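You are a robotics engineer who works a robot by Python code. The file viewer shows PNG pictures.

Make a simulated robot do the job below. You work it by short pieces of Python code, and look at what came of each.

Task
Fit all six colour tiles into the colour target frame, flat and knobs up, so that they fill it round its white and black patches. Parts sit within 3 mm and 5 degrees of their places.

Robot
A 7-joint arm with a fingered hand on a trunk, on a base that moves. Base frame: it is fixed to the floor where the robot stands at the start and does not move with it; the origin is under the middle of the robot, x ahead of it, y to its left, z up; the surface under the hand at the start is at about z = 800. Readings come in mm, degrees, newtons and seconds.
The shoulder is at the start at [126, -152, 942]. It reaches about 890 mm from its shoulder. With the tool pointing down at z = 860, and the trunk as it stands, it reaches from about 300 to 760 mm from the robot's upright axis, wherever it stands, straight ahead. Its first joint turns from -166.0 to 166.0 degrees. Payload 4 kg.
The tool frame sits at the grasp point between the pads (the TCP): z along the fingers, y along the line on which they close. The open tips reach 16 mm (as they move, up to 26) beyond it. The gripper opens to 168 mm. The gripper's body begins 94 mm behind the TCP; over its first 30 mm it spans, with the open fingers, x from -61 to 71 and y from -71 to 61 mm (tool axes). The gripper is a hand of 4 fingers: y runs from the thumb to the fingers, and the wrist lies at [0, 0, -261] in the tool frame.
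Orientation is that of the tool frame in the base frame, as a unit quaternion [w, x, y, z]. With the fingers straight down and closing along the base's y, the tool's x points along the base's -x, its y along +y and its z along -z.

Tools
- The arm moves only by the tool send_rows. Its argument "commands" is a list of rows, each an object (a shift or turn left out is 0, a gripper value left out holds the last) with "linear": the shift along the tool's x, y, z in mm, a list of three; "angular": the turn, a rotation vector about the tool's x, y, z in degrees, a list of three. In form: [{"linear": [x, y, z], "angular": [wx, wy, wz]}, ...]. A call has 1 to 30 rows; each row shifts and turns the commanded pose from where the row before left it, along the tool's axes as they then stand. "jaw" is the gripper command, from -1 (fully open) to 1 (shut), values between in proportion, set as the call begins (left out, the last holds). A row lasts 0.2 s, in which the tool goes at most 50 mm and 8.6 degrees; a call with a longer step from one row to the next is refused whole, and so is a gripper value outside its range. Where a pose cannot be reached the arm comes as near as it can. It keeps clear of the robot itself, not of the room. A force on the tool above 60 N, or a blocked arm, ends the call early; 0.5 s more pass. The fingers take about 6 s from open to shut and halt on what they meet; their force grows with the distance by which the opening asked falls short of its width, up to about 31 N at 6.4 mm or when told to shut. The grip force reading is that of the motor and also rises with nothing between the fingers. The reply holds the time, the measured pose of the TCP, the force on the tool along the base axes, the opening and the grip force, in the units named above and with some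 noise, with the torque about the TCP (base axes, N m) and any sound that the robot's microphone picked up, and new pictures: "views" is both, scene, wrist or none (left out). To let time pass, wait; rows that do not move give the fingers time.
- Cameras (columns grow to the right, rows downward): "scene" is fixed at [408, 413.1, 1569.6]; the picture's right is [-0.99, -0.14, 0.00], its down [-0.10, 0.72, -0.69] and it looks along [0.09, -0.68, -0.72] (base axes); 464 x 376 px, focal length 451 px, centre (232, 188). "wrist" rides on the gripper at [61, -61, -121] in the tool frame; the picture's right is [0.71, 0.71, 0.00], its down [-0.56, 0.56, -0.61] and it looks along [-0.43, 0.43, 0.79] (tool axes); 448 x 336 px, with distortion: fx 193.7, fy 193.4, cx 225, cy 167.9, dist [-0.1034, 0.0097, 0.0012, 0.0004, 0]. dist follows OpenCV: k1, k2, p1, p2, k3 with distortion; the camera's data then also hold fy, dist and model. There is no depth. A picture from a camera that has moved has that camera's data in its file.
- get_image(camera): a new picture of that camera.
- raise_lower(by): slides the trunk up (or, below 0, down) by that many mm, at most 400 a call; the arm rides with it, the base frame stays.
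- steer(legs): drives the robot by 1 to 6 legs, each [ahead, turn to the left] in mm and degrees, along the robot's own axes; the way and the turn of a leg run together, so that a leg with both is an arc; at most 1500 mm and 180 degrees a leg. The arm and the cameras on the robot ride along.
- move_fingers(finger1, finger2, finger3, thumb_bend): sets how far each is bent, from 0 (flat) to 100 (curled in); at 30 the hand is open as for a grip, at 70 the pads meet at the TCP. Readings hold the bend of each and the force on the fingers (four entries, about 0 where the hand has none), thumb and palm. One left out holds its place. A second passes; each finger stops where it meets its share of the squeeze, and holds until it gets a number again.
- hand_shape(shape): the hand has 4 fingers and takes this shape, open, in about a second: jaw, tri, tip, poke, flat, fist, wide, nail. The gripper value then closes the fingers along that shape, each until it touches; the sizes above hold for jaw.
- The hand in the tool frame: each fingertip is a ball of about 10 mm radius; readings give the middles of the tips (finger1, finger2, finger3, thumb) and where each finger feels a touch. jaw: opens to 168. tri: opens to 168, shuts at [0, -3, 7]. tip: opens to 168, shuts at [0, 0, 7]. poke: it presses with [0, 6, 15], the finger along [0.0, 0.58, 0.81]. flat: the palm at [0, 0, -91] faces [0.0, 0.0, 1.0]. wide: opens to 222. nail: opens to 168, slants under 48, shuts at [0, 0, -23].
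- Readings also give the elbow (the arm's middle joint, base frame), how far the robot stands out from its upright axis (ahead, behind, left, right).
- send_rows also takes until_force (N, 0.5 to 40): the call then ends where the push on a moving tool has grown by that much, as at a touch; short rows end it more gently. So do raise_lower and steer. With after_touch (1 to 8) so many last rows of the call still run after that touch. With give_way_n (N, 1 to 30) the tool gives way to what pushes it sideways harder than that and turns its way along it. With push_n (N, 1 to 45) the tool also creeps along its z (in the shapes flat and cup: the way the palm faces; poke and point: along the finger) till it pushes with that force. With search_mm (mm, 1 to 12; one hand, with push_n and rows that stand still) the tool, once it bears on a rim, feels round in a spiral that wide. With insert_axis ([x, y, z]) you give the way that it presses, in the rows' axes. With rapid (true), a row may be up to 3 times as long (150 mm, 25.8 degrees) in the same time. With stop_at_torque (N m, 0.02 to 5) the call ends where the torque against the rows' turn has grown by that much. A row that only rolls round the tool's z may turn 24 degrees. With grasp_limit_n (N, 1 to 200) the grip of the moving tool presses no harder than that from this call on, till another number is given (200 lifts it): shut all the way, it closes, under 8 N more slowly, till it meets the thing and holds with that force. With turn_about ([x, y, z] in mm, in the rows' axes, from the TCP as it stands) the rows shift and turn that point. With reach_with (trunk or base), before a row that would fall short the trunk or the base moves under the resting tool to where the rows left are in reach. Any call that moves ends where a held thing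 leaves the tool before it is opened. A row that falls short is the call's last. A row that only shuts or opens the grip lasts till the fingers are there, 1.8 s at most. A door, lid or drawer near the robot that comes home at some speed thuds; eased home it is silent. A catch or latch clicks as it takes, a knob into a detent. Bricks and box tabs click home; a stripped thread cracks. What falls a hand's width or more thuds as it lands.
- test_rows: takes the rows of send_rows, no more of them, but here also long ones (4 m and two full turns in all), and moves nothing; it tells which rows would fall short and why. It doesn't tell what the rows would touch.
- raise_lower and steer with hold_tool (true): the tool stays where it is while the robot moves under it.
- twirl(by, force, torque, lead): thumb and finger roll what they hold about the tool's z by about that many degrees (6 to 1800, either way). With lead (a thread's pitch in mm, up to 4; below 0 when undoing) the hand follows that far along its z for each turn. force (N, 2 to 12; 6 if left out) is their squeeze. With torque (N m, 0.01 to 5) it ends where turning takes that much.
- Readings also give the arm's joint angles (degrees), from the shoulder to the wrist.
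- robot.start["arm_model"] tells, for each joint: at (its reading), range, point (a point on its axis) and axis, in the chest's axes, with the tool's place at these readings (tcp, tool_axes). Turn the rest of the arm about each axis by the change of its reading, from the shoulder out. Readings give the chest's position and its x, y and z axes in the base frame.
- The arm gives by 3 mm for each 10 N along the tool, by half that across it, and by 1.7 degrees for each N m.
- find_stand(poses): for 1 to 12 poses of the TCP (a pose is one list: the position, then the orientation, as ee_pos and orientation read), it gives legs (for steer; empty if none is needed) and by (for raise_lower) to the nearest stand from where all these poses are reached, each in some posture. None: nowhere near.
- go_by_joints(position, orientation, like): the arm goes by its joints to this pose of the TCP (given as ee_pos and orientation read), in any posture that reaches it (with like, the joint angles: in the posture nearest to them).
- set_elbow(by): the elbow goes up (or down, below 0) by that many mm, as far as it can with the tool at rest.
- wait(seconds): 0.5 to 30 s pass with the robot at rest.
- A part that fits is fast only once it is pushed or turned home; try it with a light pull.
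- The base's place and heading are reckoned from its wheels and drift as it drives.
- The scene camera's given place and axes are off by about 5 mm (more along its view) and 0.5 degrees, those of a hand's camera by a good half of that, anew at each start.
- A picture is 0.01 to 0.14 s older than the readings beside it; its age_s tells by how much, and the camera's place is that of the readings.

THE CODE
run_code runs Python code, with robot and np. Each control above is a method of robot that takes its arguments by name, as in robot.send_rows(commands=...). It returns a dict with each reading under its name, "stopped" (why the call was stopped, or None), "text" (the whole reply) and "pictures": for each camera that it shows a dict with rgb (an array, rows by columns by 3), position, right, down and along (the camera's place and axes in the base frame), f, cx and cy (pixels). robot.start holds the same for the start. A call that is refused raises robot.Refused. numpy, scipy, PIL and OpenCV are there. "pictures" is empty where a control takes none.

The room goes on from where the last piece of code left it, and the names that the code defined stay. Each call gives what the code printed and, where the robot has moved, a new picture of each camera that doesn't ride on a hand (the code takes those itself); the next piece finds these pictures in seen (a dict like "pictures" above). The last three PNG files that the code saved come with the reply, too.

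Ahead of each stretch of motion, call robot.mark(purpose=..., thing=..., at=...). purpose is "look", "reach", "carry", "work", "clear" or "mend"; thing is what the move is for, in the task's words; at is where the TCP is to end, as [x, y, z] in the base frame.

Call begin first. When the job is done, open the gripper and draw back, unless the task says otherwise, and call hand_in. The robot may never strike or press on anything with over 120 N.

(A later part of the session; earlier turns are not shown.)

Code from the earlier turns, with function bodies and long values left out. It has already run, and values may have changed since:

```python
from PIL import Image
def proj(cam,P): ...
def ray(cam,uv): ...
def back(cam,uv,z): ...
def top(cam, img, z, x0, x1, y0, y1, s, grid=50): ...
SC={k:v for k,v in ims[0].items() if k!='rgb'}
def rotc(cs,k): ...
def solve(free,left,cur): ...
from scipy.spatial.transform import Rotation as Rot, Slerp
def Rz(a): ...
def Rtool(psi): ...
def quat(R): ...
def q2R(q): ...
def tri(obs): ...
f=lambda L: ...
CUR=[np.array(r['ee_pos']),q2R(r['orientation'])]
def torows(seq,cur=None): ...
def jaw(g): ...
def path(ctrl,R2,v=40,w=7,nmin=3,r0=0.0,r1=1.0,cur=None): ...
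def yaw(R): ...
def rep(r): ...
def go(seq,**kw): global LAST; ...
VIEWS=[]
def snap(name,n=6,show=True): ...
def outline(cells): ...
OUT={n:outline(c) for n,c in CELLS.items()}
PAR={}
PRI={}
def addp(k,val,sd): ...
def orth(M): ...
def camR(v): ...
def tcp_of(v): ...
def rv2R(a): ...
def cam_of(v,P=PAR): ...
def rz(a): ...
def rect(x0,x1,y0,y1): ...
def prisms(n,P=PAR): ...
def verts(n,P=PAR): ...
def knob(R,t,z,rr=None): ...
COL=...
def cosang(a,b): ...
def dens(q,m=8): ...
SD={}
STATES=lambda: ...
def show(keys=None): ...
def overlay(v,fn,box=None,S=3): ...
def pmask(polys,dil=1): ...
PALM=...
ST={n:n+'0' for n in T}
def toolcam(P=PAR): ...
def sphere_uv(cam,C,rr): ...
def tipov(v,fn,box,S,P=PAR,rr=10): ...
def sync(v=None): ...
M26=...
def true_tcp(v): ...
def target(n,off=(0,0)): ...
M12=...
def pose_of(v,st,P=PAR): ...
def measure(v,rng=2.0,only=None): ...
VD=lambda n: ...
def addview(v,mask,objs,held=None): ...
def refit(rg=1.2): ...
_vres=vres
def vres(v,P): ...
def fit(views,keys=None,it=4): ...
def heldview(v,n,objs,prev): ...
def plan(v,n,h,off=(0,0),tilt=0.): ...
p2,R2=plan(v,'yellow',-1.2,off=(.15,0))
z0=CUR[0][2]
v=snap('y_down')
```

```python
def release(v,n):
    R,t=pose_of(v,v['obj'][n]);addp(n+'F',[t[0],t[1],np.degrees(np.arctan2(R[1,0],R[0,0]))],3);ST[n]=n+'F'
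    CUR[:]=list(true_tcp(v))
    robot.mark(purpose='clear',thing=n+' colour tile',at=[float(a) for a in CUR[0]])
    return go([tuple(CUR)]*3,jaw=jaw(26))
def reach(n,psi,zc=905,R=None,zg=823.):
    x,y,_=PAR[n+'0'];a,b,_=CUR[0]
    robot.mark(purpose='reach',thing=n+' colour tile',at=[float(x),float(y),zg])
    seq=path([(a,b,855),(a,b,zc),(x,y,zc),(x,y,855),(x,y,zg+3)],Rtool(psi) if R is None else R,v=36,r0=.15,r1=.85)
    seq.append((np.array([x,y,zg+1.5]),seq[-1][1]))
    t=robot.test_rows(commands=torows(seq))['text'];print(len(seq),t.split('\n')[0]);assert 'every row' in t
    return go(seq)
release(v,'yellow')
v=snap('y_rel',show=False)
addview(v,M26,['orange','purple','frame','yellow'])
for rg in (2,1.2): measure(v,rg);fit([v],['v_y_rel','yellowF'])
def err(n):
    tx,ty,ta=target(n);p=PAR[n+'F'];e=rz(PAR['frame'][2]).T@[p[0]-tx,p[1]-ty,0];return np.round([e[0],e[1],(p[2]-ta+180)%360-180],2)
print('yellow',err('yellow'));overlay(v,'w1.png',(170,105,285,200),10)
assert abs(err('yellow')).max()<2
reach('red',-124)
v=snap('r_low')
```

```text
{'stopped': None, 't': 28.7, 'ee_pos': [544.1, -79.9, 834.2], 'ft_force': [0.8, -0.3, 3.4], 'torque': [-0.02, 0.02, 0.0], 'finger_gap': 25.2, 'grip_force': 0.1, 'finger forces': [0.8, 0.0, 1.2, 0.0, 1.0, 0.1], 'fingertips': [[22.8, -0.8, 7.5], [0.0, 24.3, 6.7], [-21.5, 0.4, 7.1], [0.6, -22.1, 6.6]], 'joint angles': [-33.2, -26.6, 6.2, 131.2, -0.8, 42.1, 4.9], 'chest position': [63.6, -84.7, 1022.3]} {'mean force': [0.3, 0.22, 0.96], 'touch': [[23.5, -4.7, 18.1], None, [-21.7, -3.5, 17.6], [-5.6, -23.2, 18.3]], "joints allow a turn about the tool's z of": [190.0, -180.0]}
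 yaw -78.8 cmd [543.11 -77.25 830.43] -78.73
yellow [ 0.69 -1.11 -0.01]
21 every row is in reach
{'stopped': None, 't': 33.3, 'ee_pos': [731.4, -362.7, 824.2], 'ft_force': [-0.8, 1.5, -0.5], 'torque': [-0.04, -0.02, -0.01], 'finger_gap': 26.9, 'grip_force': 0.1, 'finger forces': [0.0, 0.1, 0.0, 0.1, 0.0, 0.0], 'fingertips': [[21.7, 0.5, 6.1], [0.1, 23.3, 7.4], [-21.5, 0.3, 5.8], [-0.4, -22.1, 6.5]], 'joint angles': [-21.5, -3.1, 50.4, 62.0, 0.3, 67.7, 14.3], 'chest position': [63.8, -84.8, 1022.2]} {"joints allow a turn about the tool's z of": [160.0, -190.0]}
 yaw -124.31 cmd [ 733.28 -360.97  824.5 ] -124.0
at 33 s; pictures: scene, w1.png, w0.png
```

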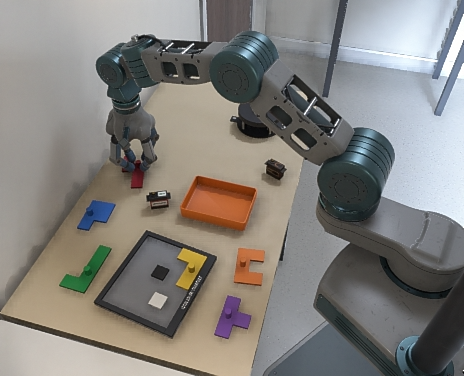

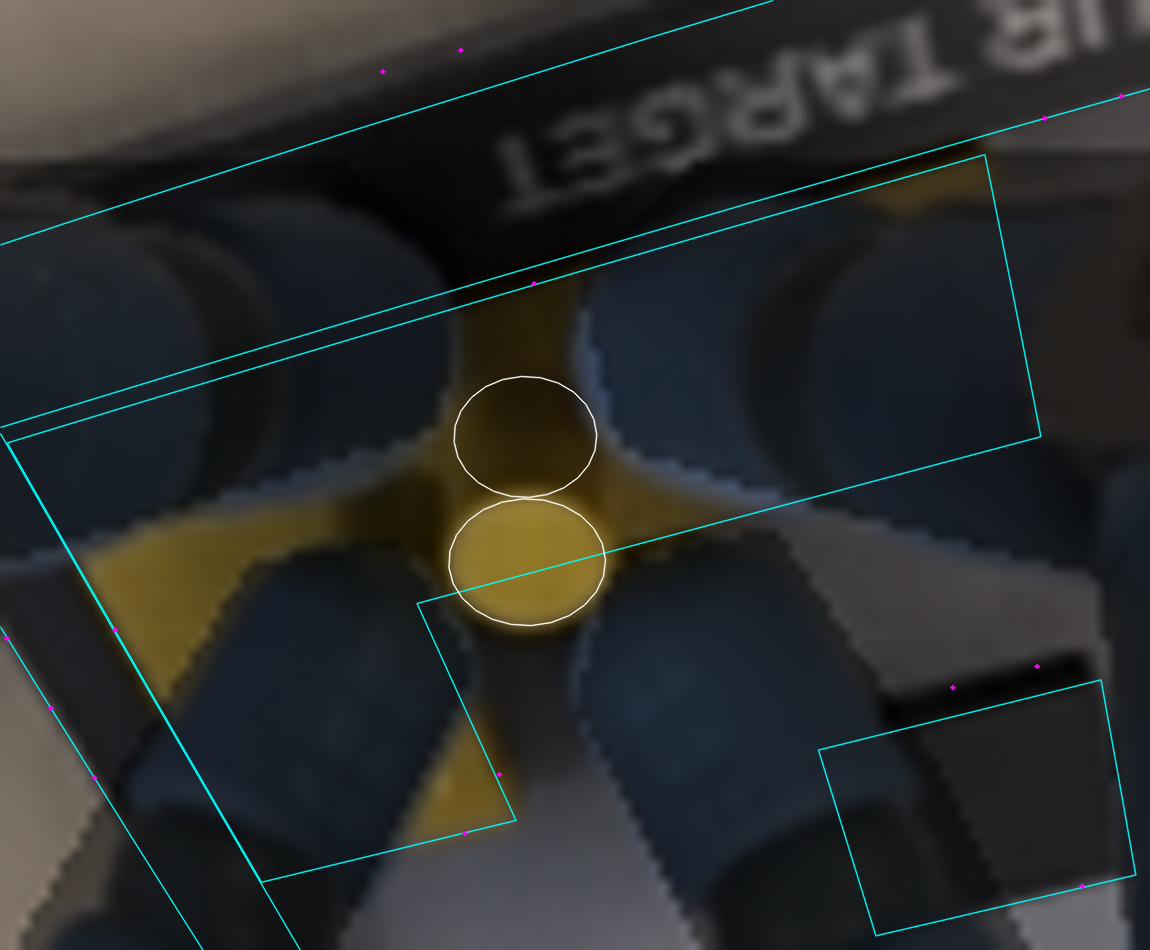

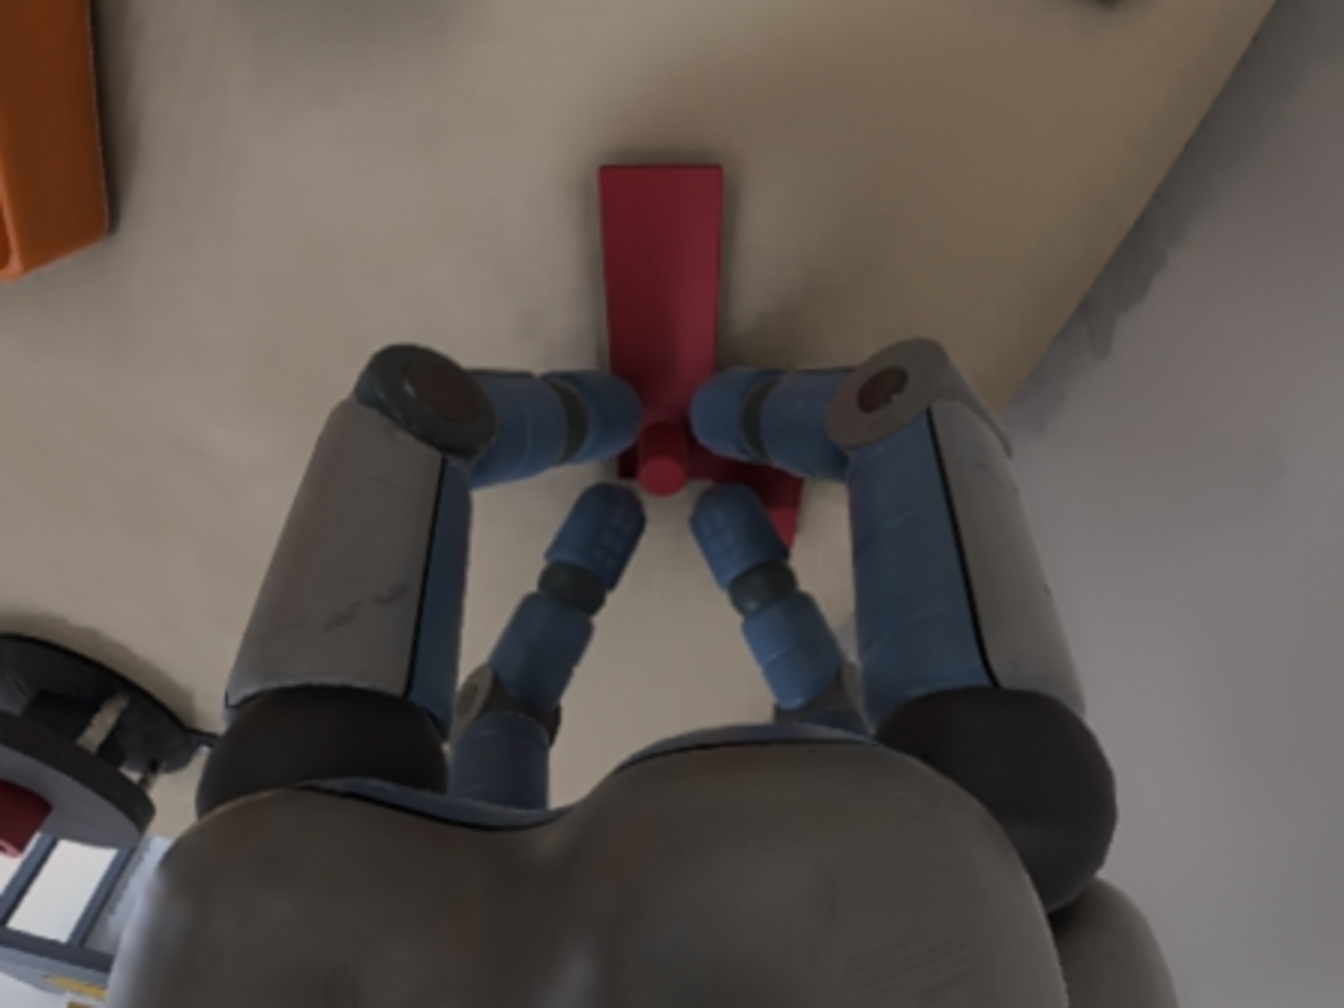

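```python
def scene(name,objs,mask=None):
    im=np.mean([robot.get_image(camera='scene')['pictures']['scene']['rgb'].astype(np.float32) for i in range(6)],0)
    s=dict(SC,img=im,name=name,w=.5,obj={n:ST[n] for n in objs})
    if mask is not None:s['mask']=mask
    return s
def pregrasp(v,n,objs,zg=23.7):
    v['knob']=n;addview(v,M26,objs);refit()
    p,R=true_tcp(v);x,y,a=PAR[n+'0'];g=np.array([x,y,PAR['zt'][0]+zg])
    print('tcp',p.round(2),'offset',(p-g).round(2),'tool z',R[:,2].round(4));CUR[:]=[p,R];return g,R
g,R=pregrasp(v,'red',['red'])
s1=scene('scene1',['frame','yellow']);measure(s1,1.2);overlay(s1,'s0.png',(85,220,230,345),8)
print('frame resid',np.std(_vres(dict(s1,obj={'frame':'frame'}),PAR)))
assert np.linalg.norm(CUR[0]-g)<4
r=go([(g,R)]*6,jaw=1,grasp_limit_n=14)
def gripview(name,n,objs):
    v=snap(name);addview(v,M12,objs,(n,PAR[n+'0'][2]-yaw(CUR[1])));st=v['obj'][n];v['ontable']=st;PRI[st][1][:2]=.6;refit();print('before',(PAR[n+'0'][2]-yaw(CUR[1])).round(2));show([st,'he']);return v
v=gripview('r_grip','red',[]);overlay(v,'w1.png',(150,40,300,200),7)
```

```text
[('scene0', 136, 0.24), ('start', 64, 0.9), ('y_high', 46, 0.26), ('y_low', 44, 0.38), ('y_grip', 46, 0.36), ('y_over', 168, 0.32), ('y_hover', 171, 0.34), ('y_rim', 172, 0.36), ('y_down', 180, 0.25), ('y_rel', 145, 0.29), ('r_low', 40, 0.55)]
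tcp [ 732.62 -360.64  824.37] offset [0.65 0.06 1.14] tool z [-0.0016 -0.0025 -1.    ]
frame resid 0.2522147589839113
{'stopped': None, 't': 34.9, 'ee_pos': [731.6, -362.7, 824.1], 'ft_force': [0.0, -0.5, 0.3], 'torque': [-0.02, 0.01, 0.0], 'finger_gap': 10.2, 'grip_force': 14.4, 'finger forces': [11.2, 13.8, 11.2, 0.0, 13.0, 0.1], 'fingertips': [[13.5, 0.1, 6.2], [0.4, 13.3, 6.6], [-13.1, 0.2, 6.4], [-0.3, -13.8, 6.7]], 'joint angles': [-21.5, -3.1, 50.4, 62.0, 0.3, 67.7, 14.3], 'chest position': [63.8, -84.7, 1022.2]} {'mean force': [0.18, 0.16, 0.27], 'touch': [[7.4, 0.0, 6.4], [-0.4, 6.1, 5.1], [-6.0, 0.0, 6.2], [0.8, -7.3, 5.6]], "joints allow a turn about the tool's z of": [160.0, -190.0]}
 yaw -124.31 cmd [ 731.97 -360.7   823.22] -124.31
[('scene0', 135, 0.24), ('start', 63, 0.87), ('y_high', 45, 0.27), ('y_low', 44, 0.39), ('y_grip', 46, 0.36), ('y_over', 167, 0.31), ('y_hover', 169, 0.35), ('y_rim', 172, 0.35), ('y_down', 180, 0.24), ('y_rel', 144, 0.29), ('r_low', 40, 0.57), ('r_grip', 56, 0.66)]
before 134.83
redHr_grip [ 1.2000e-01  4.2000e-01  1.3526e+02 -2.3610e+01 -7.0000e-01  8.0000e-01] +- [0.31 0.29 0.12 0.59 0.18 0.29]
he [ 1.45 -2.88  1.84  0.04 -0.04  0.19] +- [0.33 0.44 0.64 0.1  0.08 0.08]
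at 35 s; pictures: scene, s0.png, w0.png, w1.png
```

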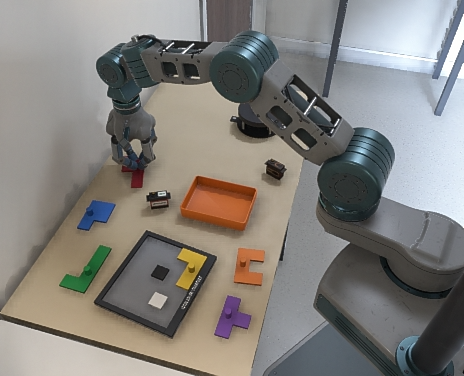

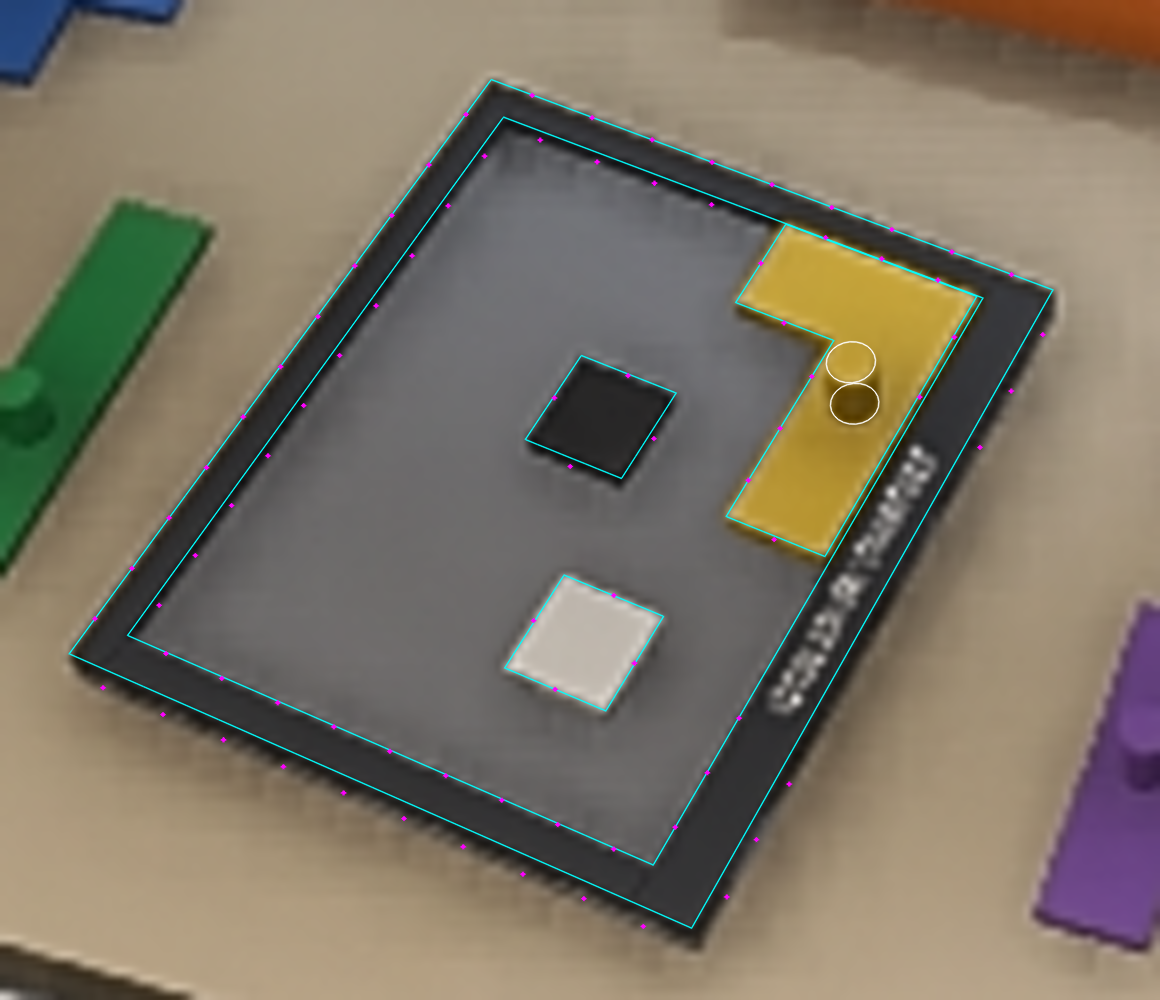

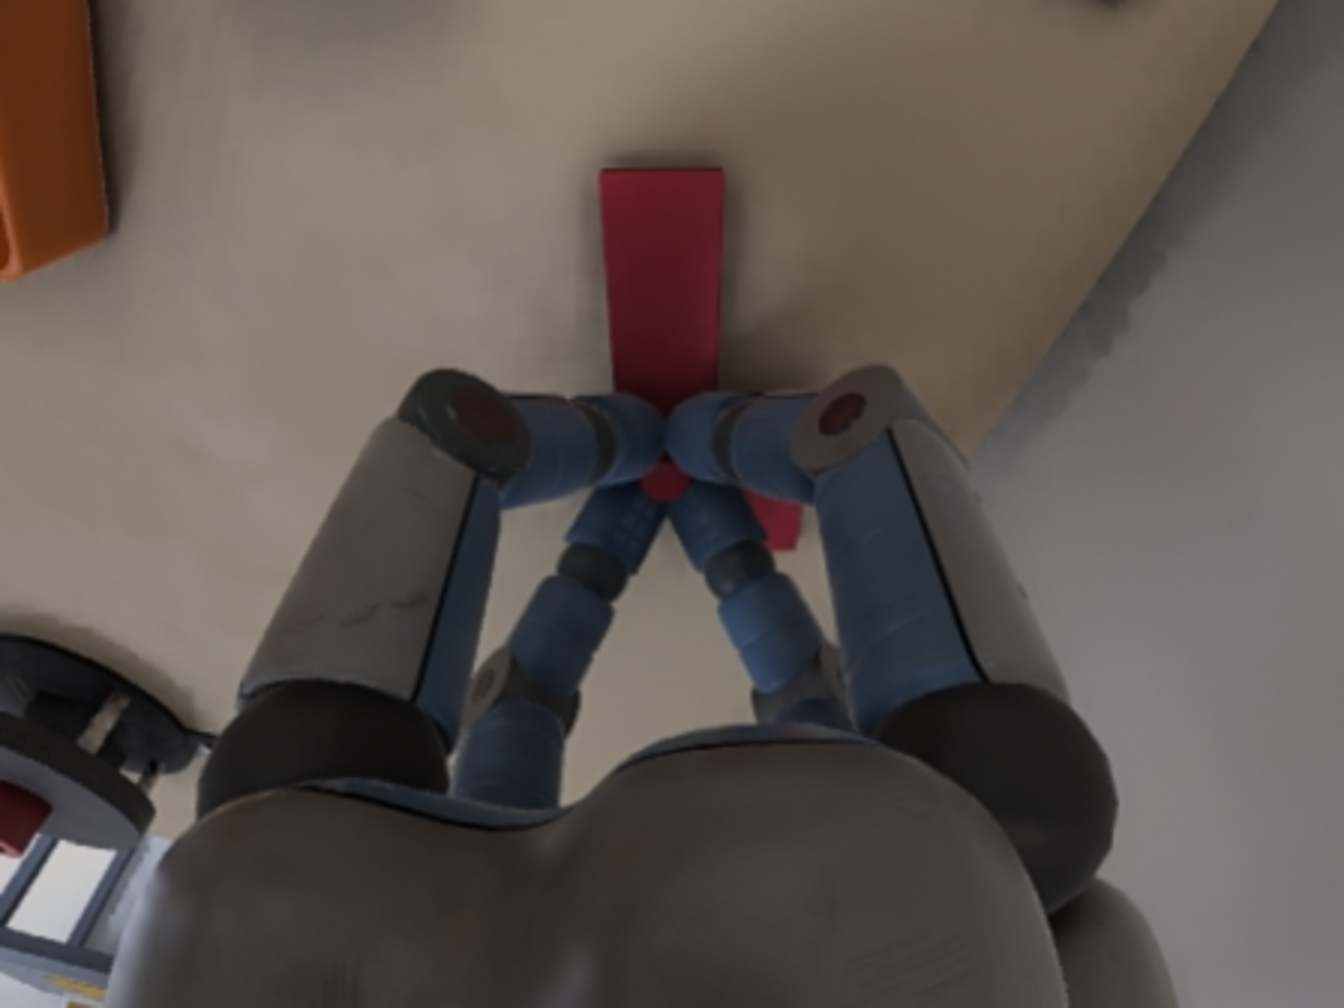

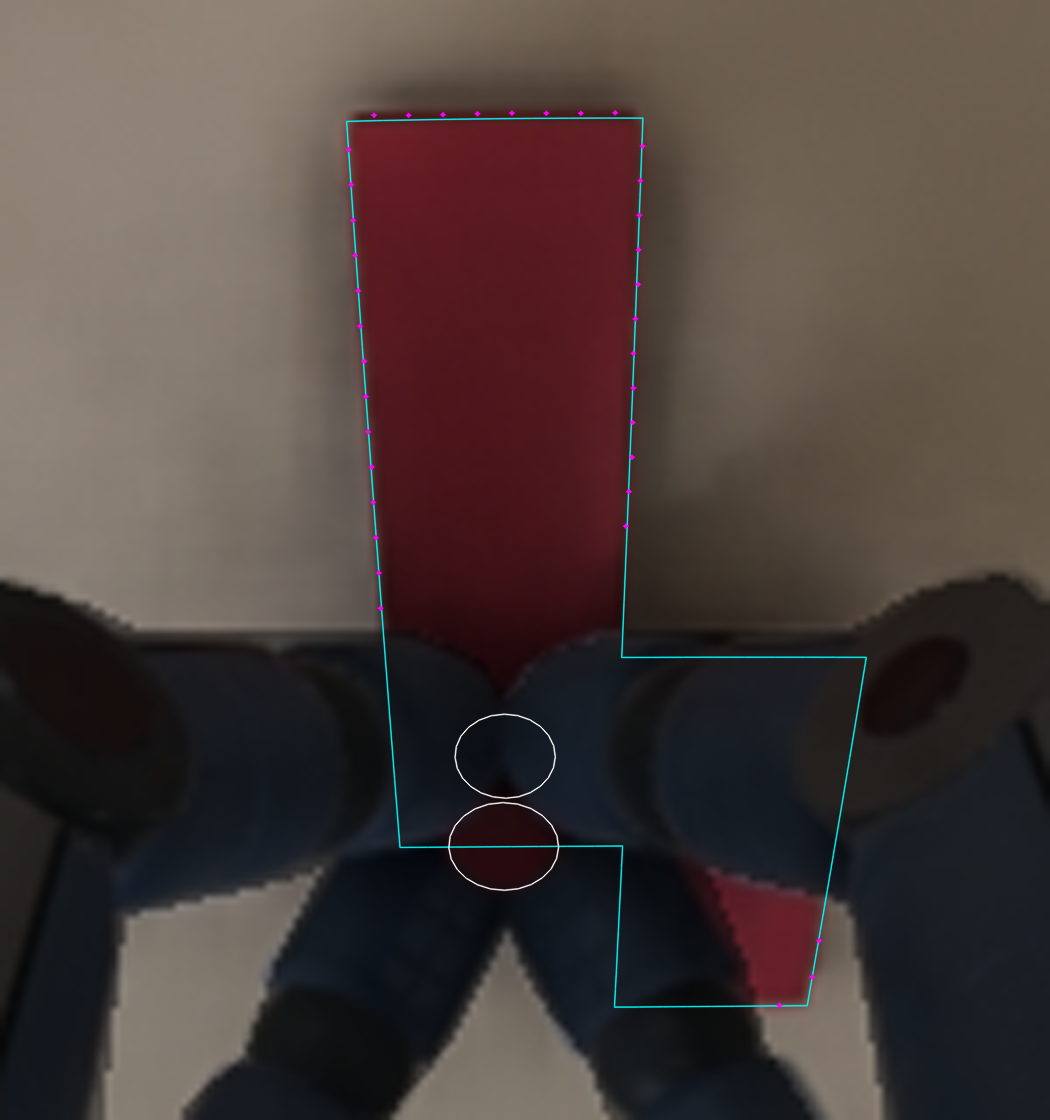

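```python
for nm in('r_low','r_grip'):
    vv=VD(nm);ob=vv['obs']['red'];rs=_vres(vv,PAR)
    for e in np.unique(ob[:,0]): k=ob[:,0]==e;print(nm,e,(rs[:len(ob)][k]/ob[k,9]).round(2))
    ko=vv['kobs']['red'];print(np.degrees(ko[:,0]),(rs[len(ob):]/ko[:,5]).round(2))
show(['zt','th','c','g','fl','rim','ph','fg','pg','kn','fs','frame','v_r_low','v_r_grip'])
print(v['img'][80,196:206].round(),v['img'][80,236:246].round())
Image.fromarray(np.clip(v['img']*1.6,0,255).astype(np.uint8)).crop((190,45,280,190)).resize((90*8,145*8),Image.NEAREST).save('w0.png')
```

```text
r_low 3.0 [-0.16 -0.3   0.  ]
r_low 5.0 [ 0.46  0.56  0.32  0.07 -0.13 -0.22 -0.32]
r_low 6.0 [-0.04 -0.04  0.01  0.02  0.06]
r_low 7.0 [-0.01  0.09 -0.1  -0.05 -0.1   0.1   0.01  0.11  0.27]
[  0.   22.5  45.   67.5  90.  112.5 135.  157.5 180.  202.5 225.  247.5
 270.  292.5 315.  337.5] [ 0.53  0.18  0.23 -0.02 -0.11 -0.05  0.25 -0.34 -0.29  0.06  0.06  0.06
  0.05  0.1  -0.01 -0.21]
r_grip 2.0 [0.11]
r_grip 3.0 [ 0.02 -0.08]
r_grip 5.0 [ 0.2  -0.05 -0.3  -0.2  -0.1   0.1  -0.   -0.21 -0.11 -0.01  0.04 -0.11]
r_grip 6.0 [-0.   -0.    0.   -0.05  0.    0.05  0.05  0.05]
r_grip 7.0 [-0.01  0.04 -0.06 -0.11 -0.   -0.1   0.15 -0.   -0.05  0.1  -0.05 -0.05
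  0.   -0.15]
[  0.   22.5  45.   67.5  90.  112.5 135.  157.5 180.  202.5 225.  247.5
 270.  292.5 315.  337.5] [ 0.2  -0.23  0.79 -0.19  0.03  0.05  0.9   0.4  -0.21 -0.08  0.2  -0.02
 -0.03  0.01  0.2   0.05]
zt [799.73] +- [0.62]
th [4.66] +- [0.12]
c [28.02] +- [0.06]
g [0.56] +- [0.01]
fl [7.53] +- [0.17]
rim [5.06] +- [0.12]
ph [4.9] +- [0.09]
fg [0.47] +- [0.07]
pg [0.48] +- [0.04]
kn [ 6.09 17.64] +- [0.02 0.12]
fs [-0.06 -0.61 -0.33] +- [0.15 0.21 0.35]
frame [608.53 -51.65 -16.14] +- [0.45 0.47 0.09]
v_r_low [ 0.97  0.7   0.29 -0.09  0.05 -0.06] +- [0.52 0.48 0.4  0.13 0.13 0.13]
v_r_grip [ 0.   -0.33  0.42  0.01  0.03  0.02] +- [0.7  0.61 0.54 0.14 0.15 0.15]
[[104.  94.  85.]
 [100.  90.  82.]
 [ 97.  86.  79.]
 [ 95.  80.  74.]
 [ 95.  68.  66.]
 [ 87.  44.  46.]
 [ 86.  29.  34.]
 [ 89.  26.  33.]
 [ 90.  26.  33.]
 [ 88.  26.  32.]] [[91. 29. 35.]
 [91. 29. 35.]
 [90. 29. 35.]
 [87. 30. 35.]
 [79. 36. 36.]
 [79. 53. 48.]
 [75. 60. 52.]
 [75. 64. 54.]
 [76. 66. 56.]
 [78. 68. 58.]]
at 35 s; pictures: w0.png
```

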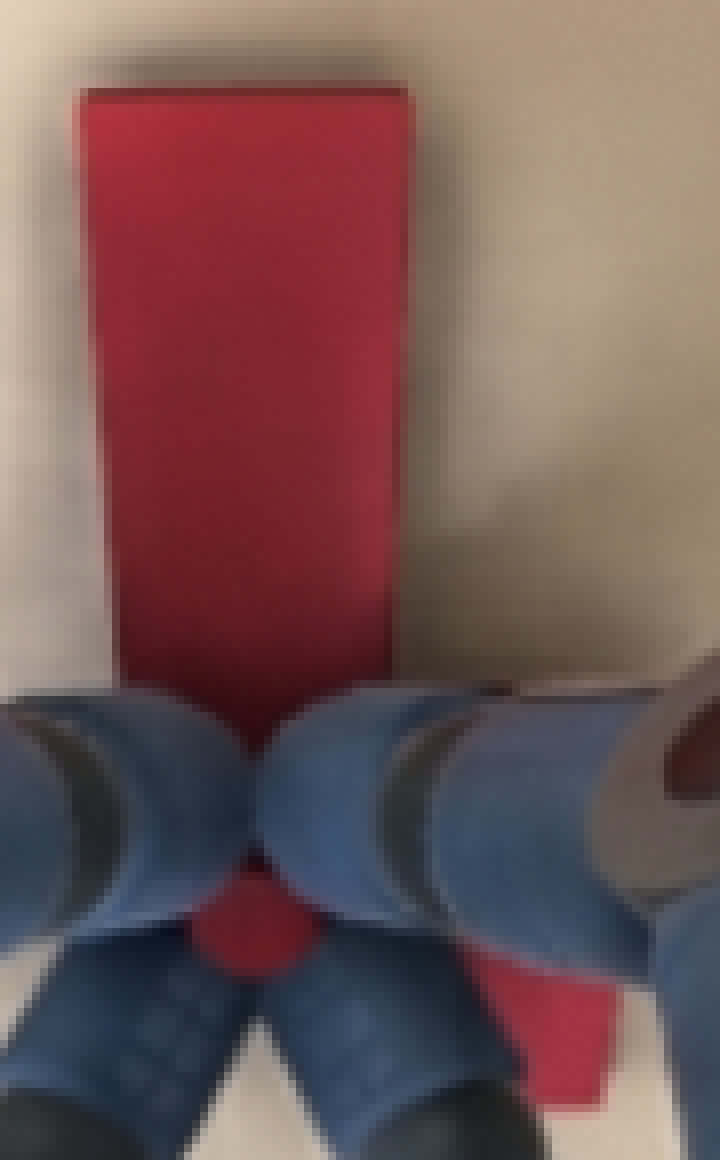

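```python
def carry(v,n,off=(0,0),zc=905,h=10,back_=(0,0)):
    CUR[:]=list(true_tcp(v));p2,R2=plan(v,n,h,off);a,b,_=CUR[0];x,y,z=p2
    robot.mark(purpose='carry',thing=n+' colour tile',at=[float(x),float(y),float(z-h)])
    seq=path([(a,b,850),(a+back_[0],b+back_[1],zc),(x,y,zc),(x,y,z+25),(x,y,z+2)],R2,v=32,r0=.2,r1=.85)
    seq.append((p2,R2))
    t=robot.test_rows(commands=torows(seq))['text'];print(len(seq),t.split('\n')[0]);assert 'every row' in t
    return go(seq)
carry(v,'red',(.25,0))
v=snap('r_hover')
heldview(v,'red',['orange','purple','frame','green'],'redHr_grip')
plan(v,'red',0);show(['he','frame','redHr_hover','v_r_hover'])
overlay(v,'w1.png',None,3)
```

```text
tile error (frame axes) [ 259.89 -276.02   -7.4 ] rot [ 1.02 -0.04 27.  ] tcp [ 731.55 -360.    823.45]
24 every row is in reach
{'stopped': None, 't': 40.0, 'ee_pos': [557.5, -25.6, 840.6], 'ft_force': [-0.6, -1.0, 0.2], 'torque': [-0.02, 0.0, 0.01], 'finger_gap': 10.2, 'grip_force': 13.9, 'finger forces': [11.3, 13.4, 12.0, 0.0, 12.9, 0.0], 'fingertips': [[13.5, 0.1, 6.2], [0.4, 13.3, 6.6], [-13.1, 0.2, 6.4], [-0.3, -13.8, 6.7]], 'joint angles': [-50.1, -10.7, 7.6, 126.8, 0.0, 45.8, 78.0], 'chest position': [63.8, -84.7, 1022.2]} {'touch': [[7.3, 0.5, 6.5], [0.2, 6.1, 6.3], [-5.4, 0.0, 6.0], [-0.7, -7.2, 5.8]], "joints allow a turn about the tool's z of": [110.0, -260.0]}
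 yaw -151.51 cmd [558.68 -22.53 840.86] -151.39
[('scene0', 135, 0.27), ('start', 63, 0.91), ('y_high', 45, 0.28), ('y_low', 44, 0.4), ('y_grip', 46, 0.37), ('y_over', 167, 0.31), ('y_hover', 170, 0.35), ('y_rim', 173, 0.37), ('y_down', 181, 0.27), ('y_rel', 145, 0.29), ('r_low', 40, 0.55), ('r_grip', 56, 0.62), ('r_hover', 204, 0.73)]
tile error (frame axes) [-0.46 -1.76 10.95] rot [ 1.28  0.64 -0.05] tcp [557.92 -24.37 841.85]
he [ 1.41 -2.95  1.93  0.08  0.05  0.15] +- [0.31 0.4  0.6  0.09 0.07 0.08]
frame [608.44 -51.88 -16.13] +- [0.37 0.39 0.09]
redHr_hover [  0.31   0.27 135.27 -23.55  -1.39   0.37] +- [0.28 0.27 0.14 0.56 0.34 0.32]
v_r_hover [-0.12 -0.29 -0.67 -0.14 -0.03 -0.13] +- [0.44 0.35 0.31 0.06 0.06 0.05]
at 40 s; pictures: scene, w0.png, w1.png
```

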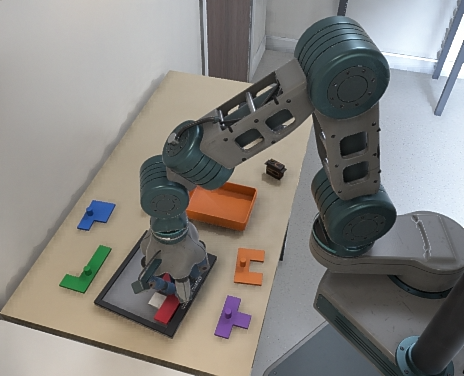

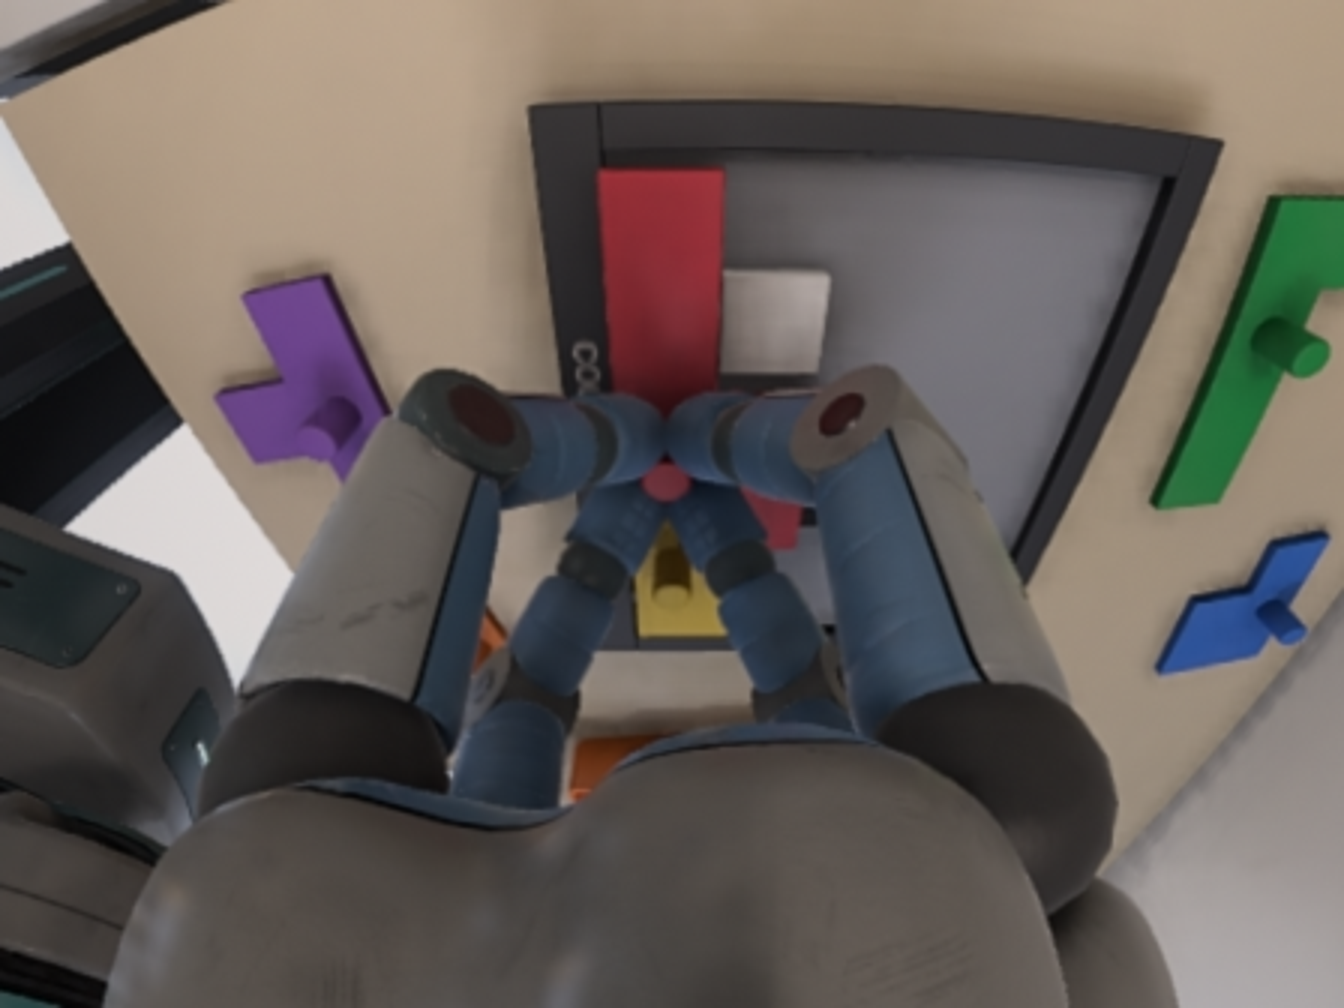

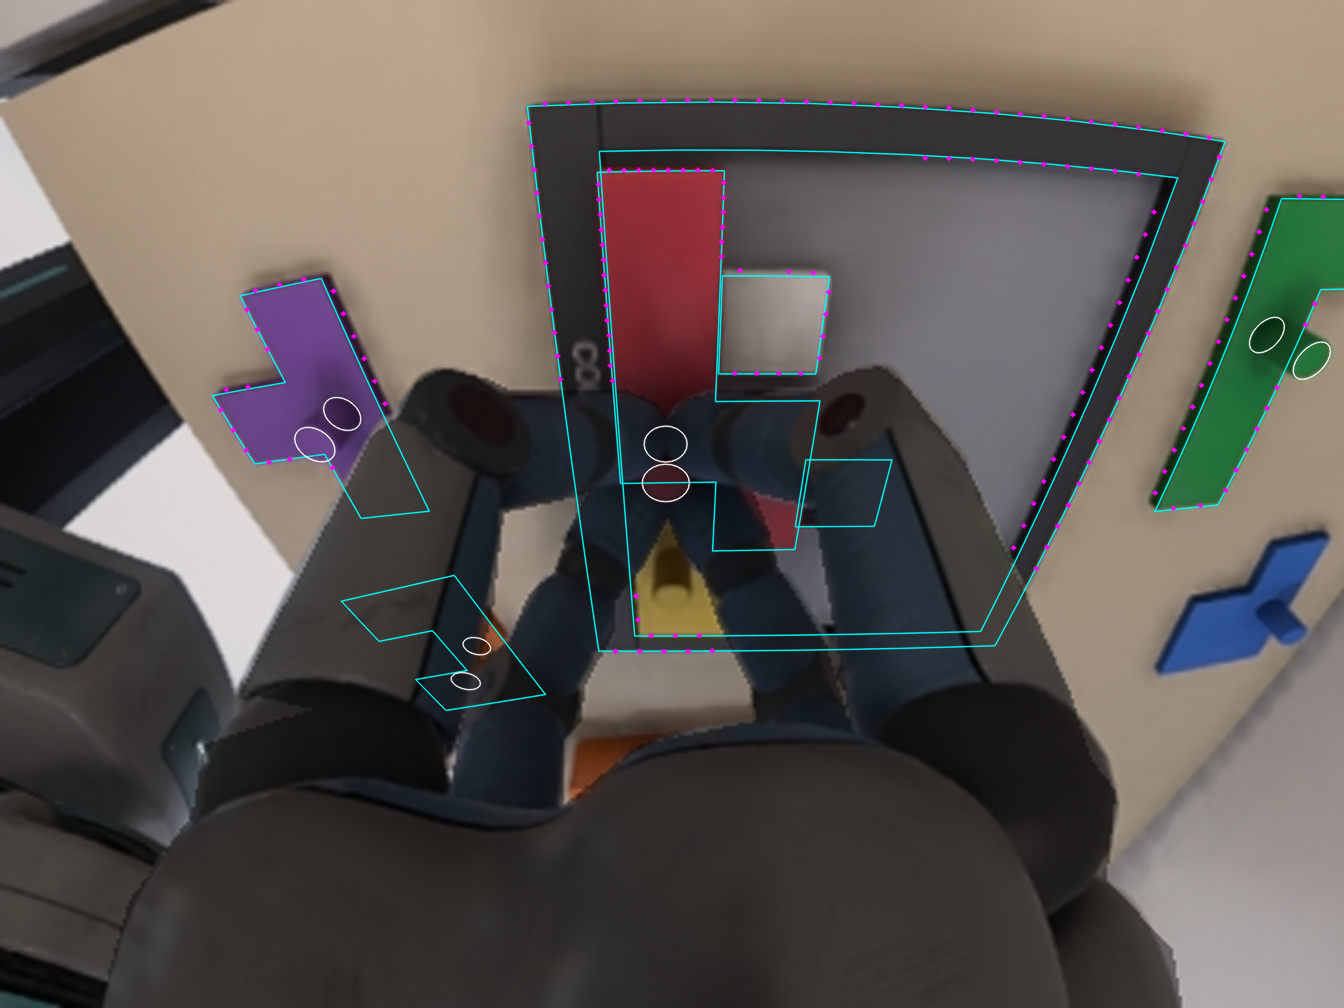

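```python
addp('rw',[9.3,15,9.3],2);addp('fb',0.5,2)
def prisms(n,P=PAR):
    c=P['c'][0]
    if n!='frame': return [(OUT[n][0]*c-OUT[n][1]*P['g'][0],P['th'][0],0)]
    a,b=2.5*c+P['fg'][0],3*c+P['fg'][0];w,w2,w3=P['rw'];fl=P['fl'][0];h=c/2-P['pg'][0]
    return [(rect(-a-w2,a+w3,-b-w,b+w),fl+P['rim'][0],P['fb'][0]),(rect(-a,a,-b,b)[::-1],fl+P['rim'][0],fl),
            (rect(-c-h,-c+h,1.5*c-h,1.5*c+h),fl+P['ph'][0],fl),(rect(-h,h,-.5*c-h,-.5*c+h),fl+P['ph'][0],fl)]
M12|=pmask([PALM],0)
v['obj'].update(yellow='yellowF',blue='blue0');v['obj'].pop('orange');VIEWS.insert(1,s1)
_measure=measure
GAM=1.0
def measure(v,rng=2.0,only=None):
    im=v['img']
    if GAM!=1:
        v['img']=140*(im/140)**GAM;C0=dict(COL)
        for n in COL:COL[n]=tuple(140*(np.array(COL[n])/140)**GAM)
    _measure(v,rng,only);v['img']=im
    if GAM!=1:COL.update(C0)
    for n,ob in v['obs'].items():
        for e in np.unique(ob[:,0]):
            k=ob[:,0]==e
            if k.sum()>1 and np.ptp(ob[k,5:7],axis=0).min()<1: ob[k,9]/=np.sqrt(k.sum())
G_=['he','zt','th','c','g','fl','rim','ph','fg','pg','rw','fb','kn','fs','frame','redHr_grip','redHr_hover']
for GAM in(2.0,1.0):
    refit();refit();show(G_);plan(v,'red',0);print(err('yellow'),'mean abs',np.mean(abs(np.concatenate([_vres(x,PAR) for x in VIEWS]))))
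```

```text
[('scene0', 128, 0.23), ('scene1', 79, 0.21), ('start', 59, 0.49), ('y_high', 42, 0.3), ('y_low', 42, 0.37), ('y_grip', 43, 0.36), ('y_over', 162, 0.46), ('y_hover', 171, 0.38), ('y_rim', 176, 0.39), ('y_down', 184, 0.39), ('y_rel', 145, 0.35), ('r_low', 38, 0.53), ('r_grip', 54, 0.78), ('r_hover', 214, 0.49)]
[('scene0', 134, 0.22), ('scene1', 83, 0.2), ('start', 60, 0.45), ('y_high', 45, 0.3), ('y_low', 42, 0.39), ('y_grip', 46, 0.4), ('y_over', 162, 0.44), ('y_hover', 172, 0.36), ('y_rim', 176, 0.37), ('y_down', 184, 0.38), ('y_rel', 143, 0.36), ('r_low', 40, 0.54), ('r_grip', 54, 0.7), ('r_hover', 219, 0.42)]
he [ 1.22 -2.17  1.35  0.15  0.05  0.18] +- [0.31 0.41 0.6  0.09 0.07 0.08]
zt [799.74] +- [0.59]
th [5.68] +- [0.08]
c [27.98] +- [0.05]
g [0.71] +- [0.01]
fl [7.96] +- [0.14]
rim [5.32] +- [0.08]
ph [5.37] +- [0.07]
fg [0.34] +- [0.06]
pg [0.62] +- [0.03]
rw [10.02 16.09  9.89] +- [0.05 0.08 0.09]
fb [2.33] +- [0.22]
kn [ 5.87 17.43] +- [0.02 0.13]
fs [ 0.07 -0.41 -0.51] +- [0.15 0.18 0.32]
frame [608.52 -52.   -16.17] +- [0.37 0.39 0.09]
redHr_grip [  0.3    0.23 135.41 -23.58  -0.59   0.3 ] +- [0.28 0.28 0.13 0.56 0.19 0.27]
redHr_hover [  0.48   0.47 135.36 -23.89  -0.79   0.21] +- [0.29 0.28 0.13 0.57 0.26 0.31]
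tile error (frame axes) [-0.87 -2.15 10.33] rot [0.65 0.39 0.09] tcp [557.57 -24.31 841.91]
[ 0.95 -0.72 -1.09] mean abs 0.28068673876628175
[('scene0', 141, 0.18), ('scene1', 84, 0.18), ('start', 61, 0.43), ('y_high', 46, 0.23), ('y_low', 44, 0.33), ('y_grip', 47, 0.35), ('y_over', 168, 0.34), ('y_hover', 172, 0.37), ('y_rim', 173, 0.45), ('y_down', 185, 0.3), ('y_rel', 143, 0.35), ('r_low', 40, 0.59), ('r_grip', 55, 0.62), ('r_hover', 223, 0.47)]
[('scene0', 138, 0.18), ('scene1', 84, 0.18), ('start', 65, 0.38), ('y_high', 46, 0.23), ('y_low', 44, 0.34), ('y_grip', 46, 0.35), ('y_over', 165, 0.37), ('y_hover', 166, 0.54), ('y_rim', 168, 0.47), ('y_down', 179, 0.48), ('y_rel', 138, 0.41), ('r_low', 40, 0.55), ('r_grip', 57, 0.63), ('r_hover', 221, 0.5)]
he [ 1.37 -2.67  1.79  0.01  0.06  0.22] +- [0.31 0.4  0.6  0.09 0.08 0.08]
zt [799.63] +- [0.58]
th [4.85] +- [0.08]
c [27.95] +- [0.05]
g [0.56] +- [0.01]
fl [8.1] +- [0.13]
rim [4.54] +- [0.09]
ph [4.66] +- [0.08]
fg [0.32] +- [0.06]
pg [0.48] +- [0.03]
rw [ 9.89 16.05  9.95] +- [0.05 0.08 0.09]
fb [2.93] +- [0.22]
kn [ 6.05 17.59] +- [0.02 0.12]
fs [ 0.17 -0.16 -0.24] +- [0.14 0.19 0.31]
frame [608.51 -52.15 -16.23] +- [0.37 0.39 0.09]
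redHr_grip [  0.31   0.4  135.19 -23.55  -0.76   0.59] +- [0.28 0.27 0.11 0.55 0.17 0.26]
redHr_hover [  0.38   0.38 135.35 -23.53  -1.03   0.4 ] +- [0.28 0.27 0.14 0.56 0.31 0.33]
tile error (frame axes) [-0.86 -1.89 10.7 ] rot [1.   0.27 0.14] tcp [557.63 -24.43 841.95]
[ 0.57 -0.85 -0.23] mean abs 0.2871849023524405
at 40 s; pictures: none, as the robot has not moved
```

```python
GAM=1.35
for k,val,sd in[('th',5,.03),('fl',8,.05),('rim',5,.04),('ph',5,.04),('c',28,.015),('kn',[6,18],[.1,.1])]: addp(k,val,sd)
refit();refit();show(G_)
def step(v,n,h,off=(0,0),tilt=0.,nmin=3):
    CUR[:]=list(true_tcp(v));p2,R2=plan(v,n,h,off,tilt);z0=CUR[0][2]
    return go([(np.r_[p2[:2],z],R2) for z in np.linspace(z0,p2[2],nmin+1)[1:]])
step(v,'red',6.5,(.2,0),tilt=.4)
v=snap('r_rim',show=False)
heldview(v,'red',['yellow','purple','frame','green','blue'],'redHr_hover')
plan(v,'red',0);
```

```text
[('scene0', 134, 0.19), ('scene1', 84, 0.17), ('start', 63, 0.36), ('y_high', 45, 0.26), ('y_low', 45, 0.38), ('y_grip', 47, 0.36), ('y_over', 163, 0.33), ('y_hover', 168, 0.38), ('y_rim', 178, 0.39), ('y_down', 184, 0.4), ('y_rel', 145, 0.38), ('r_low', 39, 0.56), ('r_grip', 55, 0.65), ('r_hover', 218, 0.43)]
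[('scene0', 133, 0.19), ('scene1', 84, 0.17), ('start', 65, 0.37), ('y_high', 45, 0.25), ('y_low', 45, 0.37), ('y_grip', 47, 0.38), ('y_over', 164, 0.32), ('y_hover', 168, 0.36), ('y_rim', 177, 0.37), ('y_down', 184, 0.34), ('y_rel', 143, 0.33), ('r_low', 39, 0.58), ('r_grip', 55, 0.64), ('r_hover', 219, 0.42)]
he [ 1.34 -2.47  1.26  0.05  0.05  0.19] +- [0.31 0.39 0.53 0.09 0.07 0.08]
zt [799.79] +- [0.58]
th [5.02] +- [0.03]
c [28.] +- [0.01]
g [0.59] +- [0.01]
fl [7.99] +- [0.05]
rim [4.98] +- [0.03]
ph [5.01] +- [0.03]
fg [0.31] +- [0.05]
pg [0.55] +- [0.03]
rw [ 9.86 15.99  9.82] +- [0.03 0.07 0.06]
fb [2.47] +- [0.2]
kn [ 5.99 17.84] +- [0.02 0.08]
fs [ 0.15 -0.28 -0.29] +- [0.13 0.18 0.29]
frame [608.5  -51.89 -16.2 ] +- [0.37 0.32 0.09]
redHr_grip [  0.2    0.29 135.28 -23.45  -0.69   0.6 ] +- [0.27 0.27 0.12 0.55 0.17 0.27]
redHr_hover [  0.35   0.37 135.38 -23.65  -0.86   0.34] +- [0.27 0.27 0.14 0.56 0.29 0.33]
tile error (frame axes) [-0.99 -2.1  10.45] rot [0.8  0.26 0.13] tcp [557.51 -24.33 841.86]
{'stopped': None, 't': 40.9, 'ee_pos': [560.0, -25.0, 838.5], 'ft_force': [0.4, 0.3, -0.4], 'torque': [0.03, 0.0, 0.02], 'finger_gap': 10.2, 'grip_force': 13.6, 'finger forces': [11.5, 13.4, 12.1, 0.0, 12.7, 0.1], 'fingertips': [[13.5, 0.1, 6.2], [0.4, 13.3, 6.6], [-13.1, 0.2, 6.4], [-0.3, -13.8, 6.7]], 'joint angles': [-50.5, -10.9, 8.7, 126.3, 0.7, 45.3, 78.0], 'chest position': [63.9, -84.6, 1022.2]} {'touch': [[6.4, 0.2, 6.4], [-0.1, 6.1, 6.3], [-6.0, 0.3, 6.7], [-0.5, -6.4, 6.6]], "joints allow a turn about the tool's z of": [110.0, -260.0]}
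 yaw -151.51 cmd [559.   -22.46 837.91] -151.58
[('scene0', 133, 0.18), ('scene1', 84, 0.17), ('start', 63, 0.39), ('y_high', 45, 0.27), ('y_low', 45, 0.37), ('y_grip', 47, 0.38), ('y_over', 165, 0.33), ('y_hover', 168, 0.37), ('y_rim', 178, 0.38), ('y_down', 184, 0.35), ('y_rel', 144, 0.35), ('r_low', 39, 0.59), ('r_grip', 55, 0.62), ('r_hover', 220, 0.46), ('r_rim', 226, 0.43)]
tile error (frame axes) [ 1.37 -0.32  6.61] rot [0.81 0.22 0.21] tcp [559.86 -23.46 837.66]
at 41 s; pictures: scene
```

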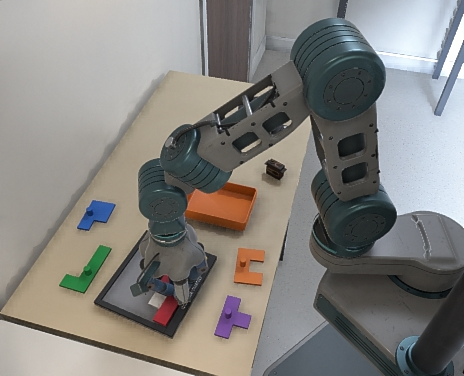

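```python
LOG=[]
def dlog(a,b,c0,c1):
    pa,Ra=true_tcp(a);pb,Rb=true_tcp(b);f=lambda A,B:Rot.from_matrix(B@A.T).as_rotvec(degrees=True).round(2)
    print('cmd',(c1[0]-c0[0]).round(2),f(c0[1],c1[1]),'true',(pb-pa).round(2),f(Ra,Rb),'cam',(tcp_of(b)[0]-tcp_of(a)[0]).round(2),f(tcp_of(a)[1],tcp_of(b)[1]),'ee',np.subtract(b['r']['ee_pos'],a['r']['ee_pos']).round(1),'dq',np.subtract(b['r']['joint angles'],a['r']['joint angles']).round(1))
for a,b in[('y_low','y_grip'),('y_hover','y_rim'),('y_rim','y_down'),('y_down','y_rel'),('r_low','r_grip'),('r_hover','r_rim')]: print(a,b,end=' ');dlog(VD(a),VD(b),CUR,CUR)
va=v;c0=true_tcp(v)
step(v,'red',6.0,(.2,0),nmin=2)
v=snap('r_rim2',show=False)
heldview(v,'red',['yellow','purple','frame','green','blue'],'redHr_rim')
dlog(va,v,c0,CUR);plan(v,'red',0);
```

```text
y_low y_grip cmd [0. 0. 0.] [0. 0. 0.] true [-1.31  1.34 -8.52] [-0.01  0.17 -0.07] cam [-1.79  1.5  -7.35] [0.01 0.06 0.07] ee [-0.8  1.6 -8.8] dq [ 0.  -0.1  0.8  0.8  0.  -1.5  0.1]
y_hover y_rim cmd [0. 0. 0.] [0. 0. 0.] true [ 0.67 -1.28 -2.49] [-0.02  0.04  0.01] cam [ 0.23 -0.14 -1.89] [-0.04  0.01 -0.05] ee [ 0.8 -1.  -2. ] dq [ 0.1  0.   0.5  0.1  0.  -0.5 -0.1]
y_rim y_down cmd [0. 0. 0.] [0. 0. 0.] true [-0.31 -0.68 -5.06] [-0.04  0.08 -0.  ] cam [ 1.11 -1.29 -5.2 ] [-0.    0.08  0.09] ee [-0.3 -0.1 -4.4] dq [ 0.1  0.   0.7  0.3  0.1 -1.  -0.1]
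y_down y_rel cmd [0. 0. 0.] [0. 0. 0.] true [-0.32 -0.4  -0.28] [ 0.05 -0.05 -0.02] cam [-1.34 -2.15  0.89] [ 0.01 -0.08 -0.14] ee [ 0.3 -2.8  2.3] dq [ 0.1  0.  -0.1  0.2  0.  -0.1 -0.1]
r_low r_grip cmd [0. 0. 0.] [0. 0. 0.] true [-0.8  0.8 -0.9] [ 0.05 -0.05 -0.05] cam [ 0.15  0.07 -0.08] [-0.01 -0.02  0.  ] ee [ 0.2  0.  -0.1] dq [0. 0. 0. 0. 0. 0. 0.]
r_hover r_rim cmd [0. 0. 0.] [0. 0. 0.] true [ 2.4   0.93 -4.12] [-0.51 -0.05 -0.05] cam [ 1.79  1.01 -4.23] [-0.61 -0.01 -0.02] ee [ 2.5  0.6 -2.1] dq [-0.4 -0.2  1.1 -0.5  0.7 -0.5  0. ]
tile error (frame axes) [ 1.17 -0.32  6.61] rot [0.81 0.22 0.21] tcp [559.86 -23.46 837.66]
{'stopped': None, 't': 41.5, 'ee_pos': [559.2, -23.3, 837.2], 'ft_force': [0.5, -0.2, -0.3], 'torque': [-0.02, 0.02, 0.01], 'finger_gap': 10.2, 'grip_force': 13.3, 'finger forces': [11.4, 13.5, 12.1, 0.1, 12.7, 0.0], 'fingertips': [[13.5, 0.1, 6.2], [0.4, 13.3, 6.6], [-13.1, 0.2, 6.4], [-0.3, -13.8, 6.7]], 'joint angles': [-50.6, -10.9, 8.5, 126.6, 0.7, 45.2, 78.2], 'chest position': [63.9, -84.7, 1022.2]} {'touch': [[6.2, 0.3, 6.2], [-0.4, 6.0, 5.9], [-6.0, -0.6, 6.5], [0.3, -7.0, 5.9]], "joints allow a turn about the tool's z of": [110.0, -260.0]}
 yaw -151.4 cmd [558.83 -22.82 837.05] -151.71
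[('scene0', 133, 0.18), ('scene1', 84, 0.17), ('start', 63, 0.38), ('y_high', 45, 0.26), ('y_low', 45, 0.39), ('y_grip', 47, 0.38), ('y_over', 163, 0.34), ('y_hover', 168, 0.44), ('y_rim', 177, 0.37), ('y_down', 184, 0.36), ('y_rel', 144, 0.35), ('r_low', 39, 0.56), ('r_grip', 55, 0.61), ('r_hover', 219, 0.37), ('r_rim', 225, 0.41), ('r_rim2', 221, 0.36)]
cmd [-1.03  0.63 -0.61] [-0.   -0.   -0.21] true [-1.21  1.39 -0.57] [-0.01 -0.02  0.04] cam [ 0.07  2.88 -0.03] [ 0.06 -0.1   0.11] ee [-0.8  1.7 -1.3] dq [-0.1  0.  -0.2  0.3  0.  -0.1  0.2]
tile error (frame axes) [-0.15  0.46  5.79] rot [0.41 0.32 0.06] tcp [558.87 -21.87 837.09]
at 41 s; pictures: scene
```

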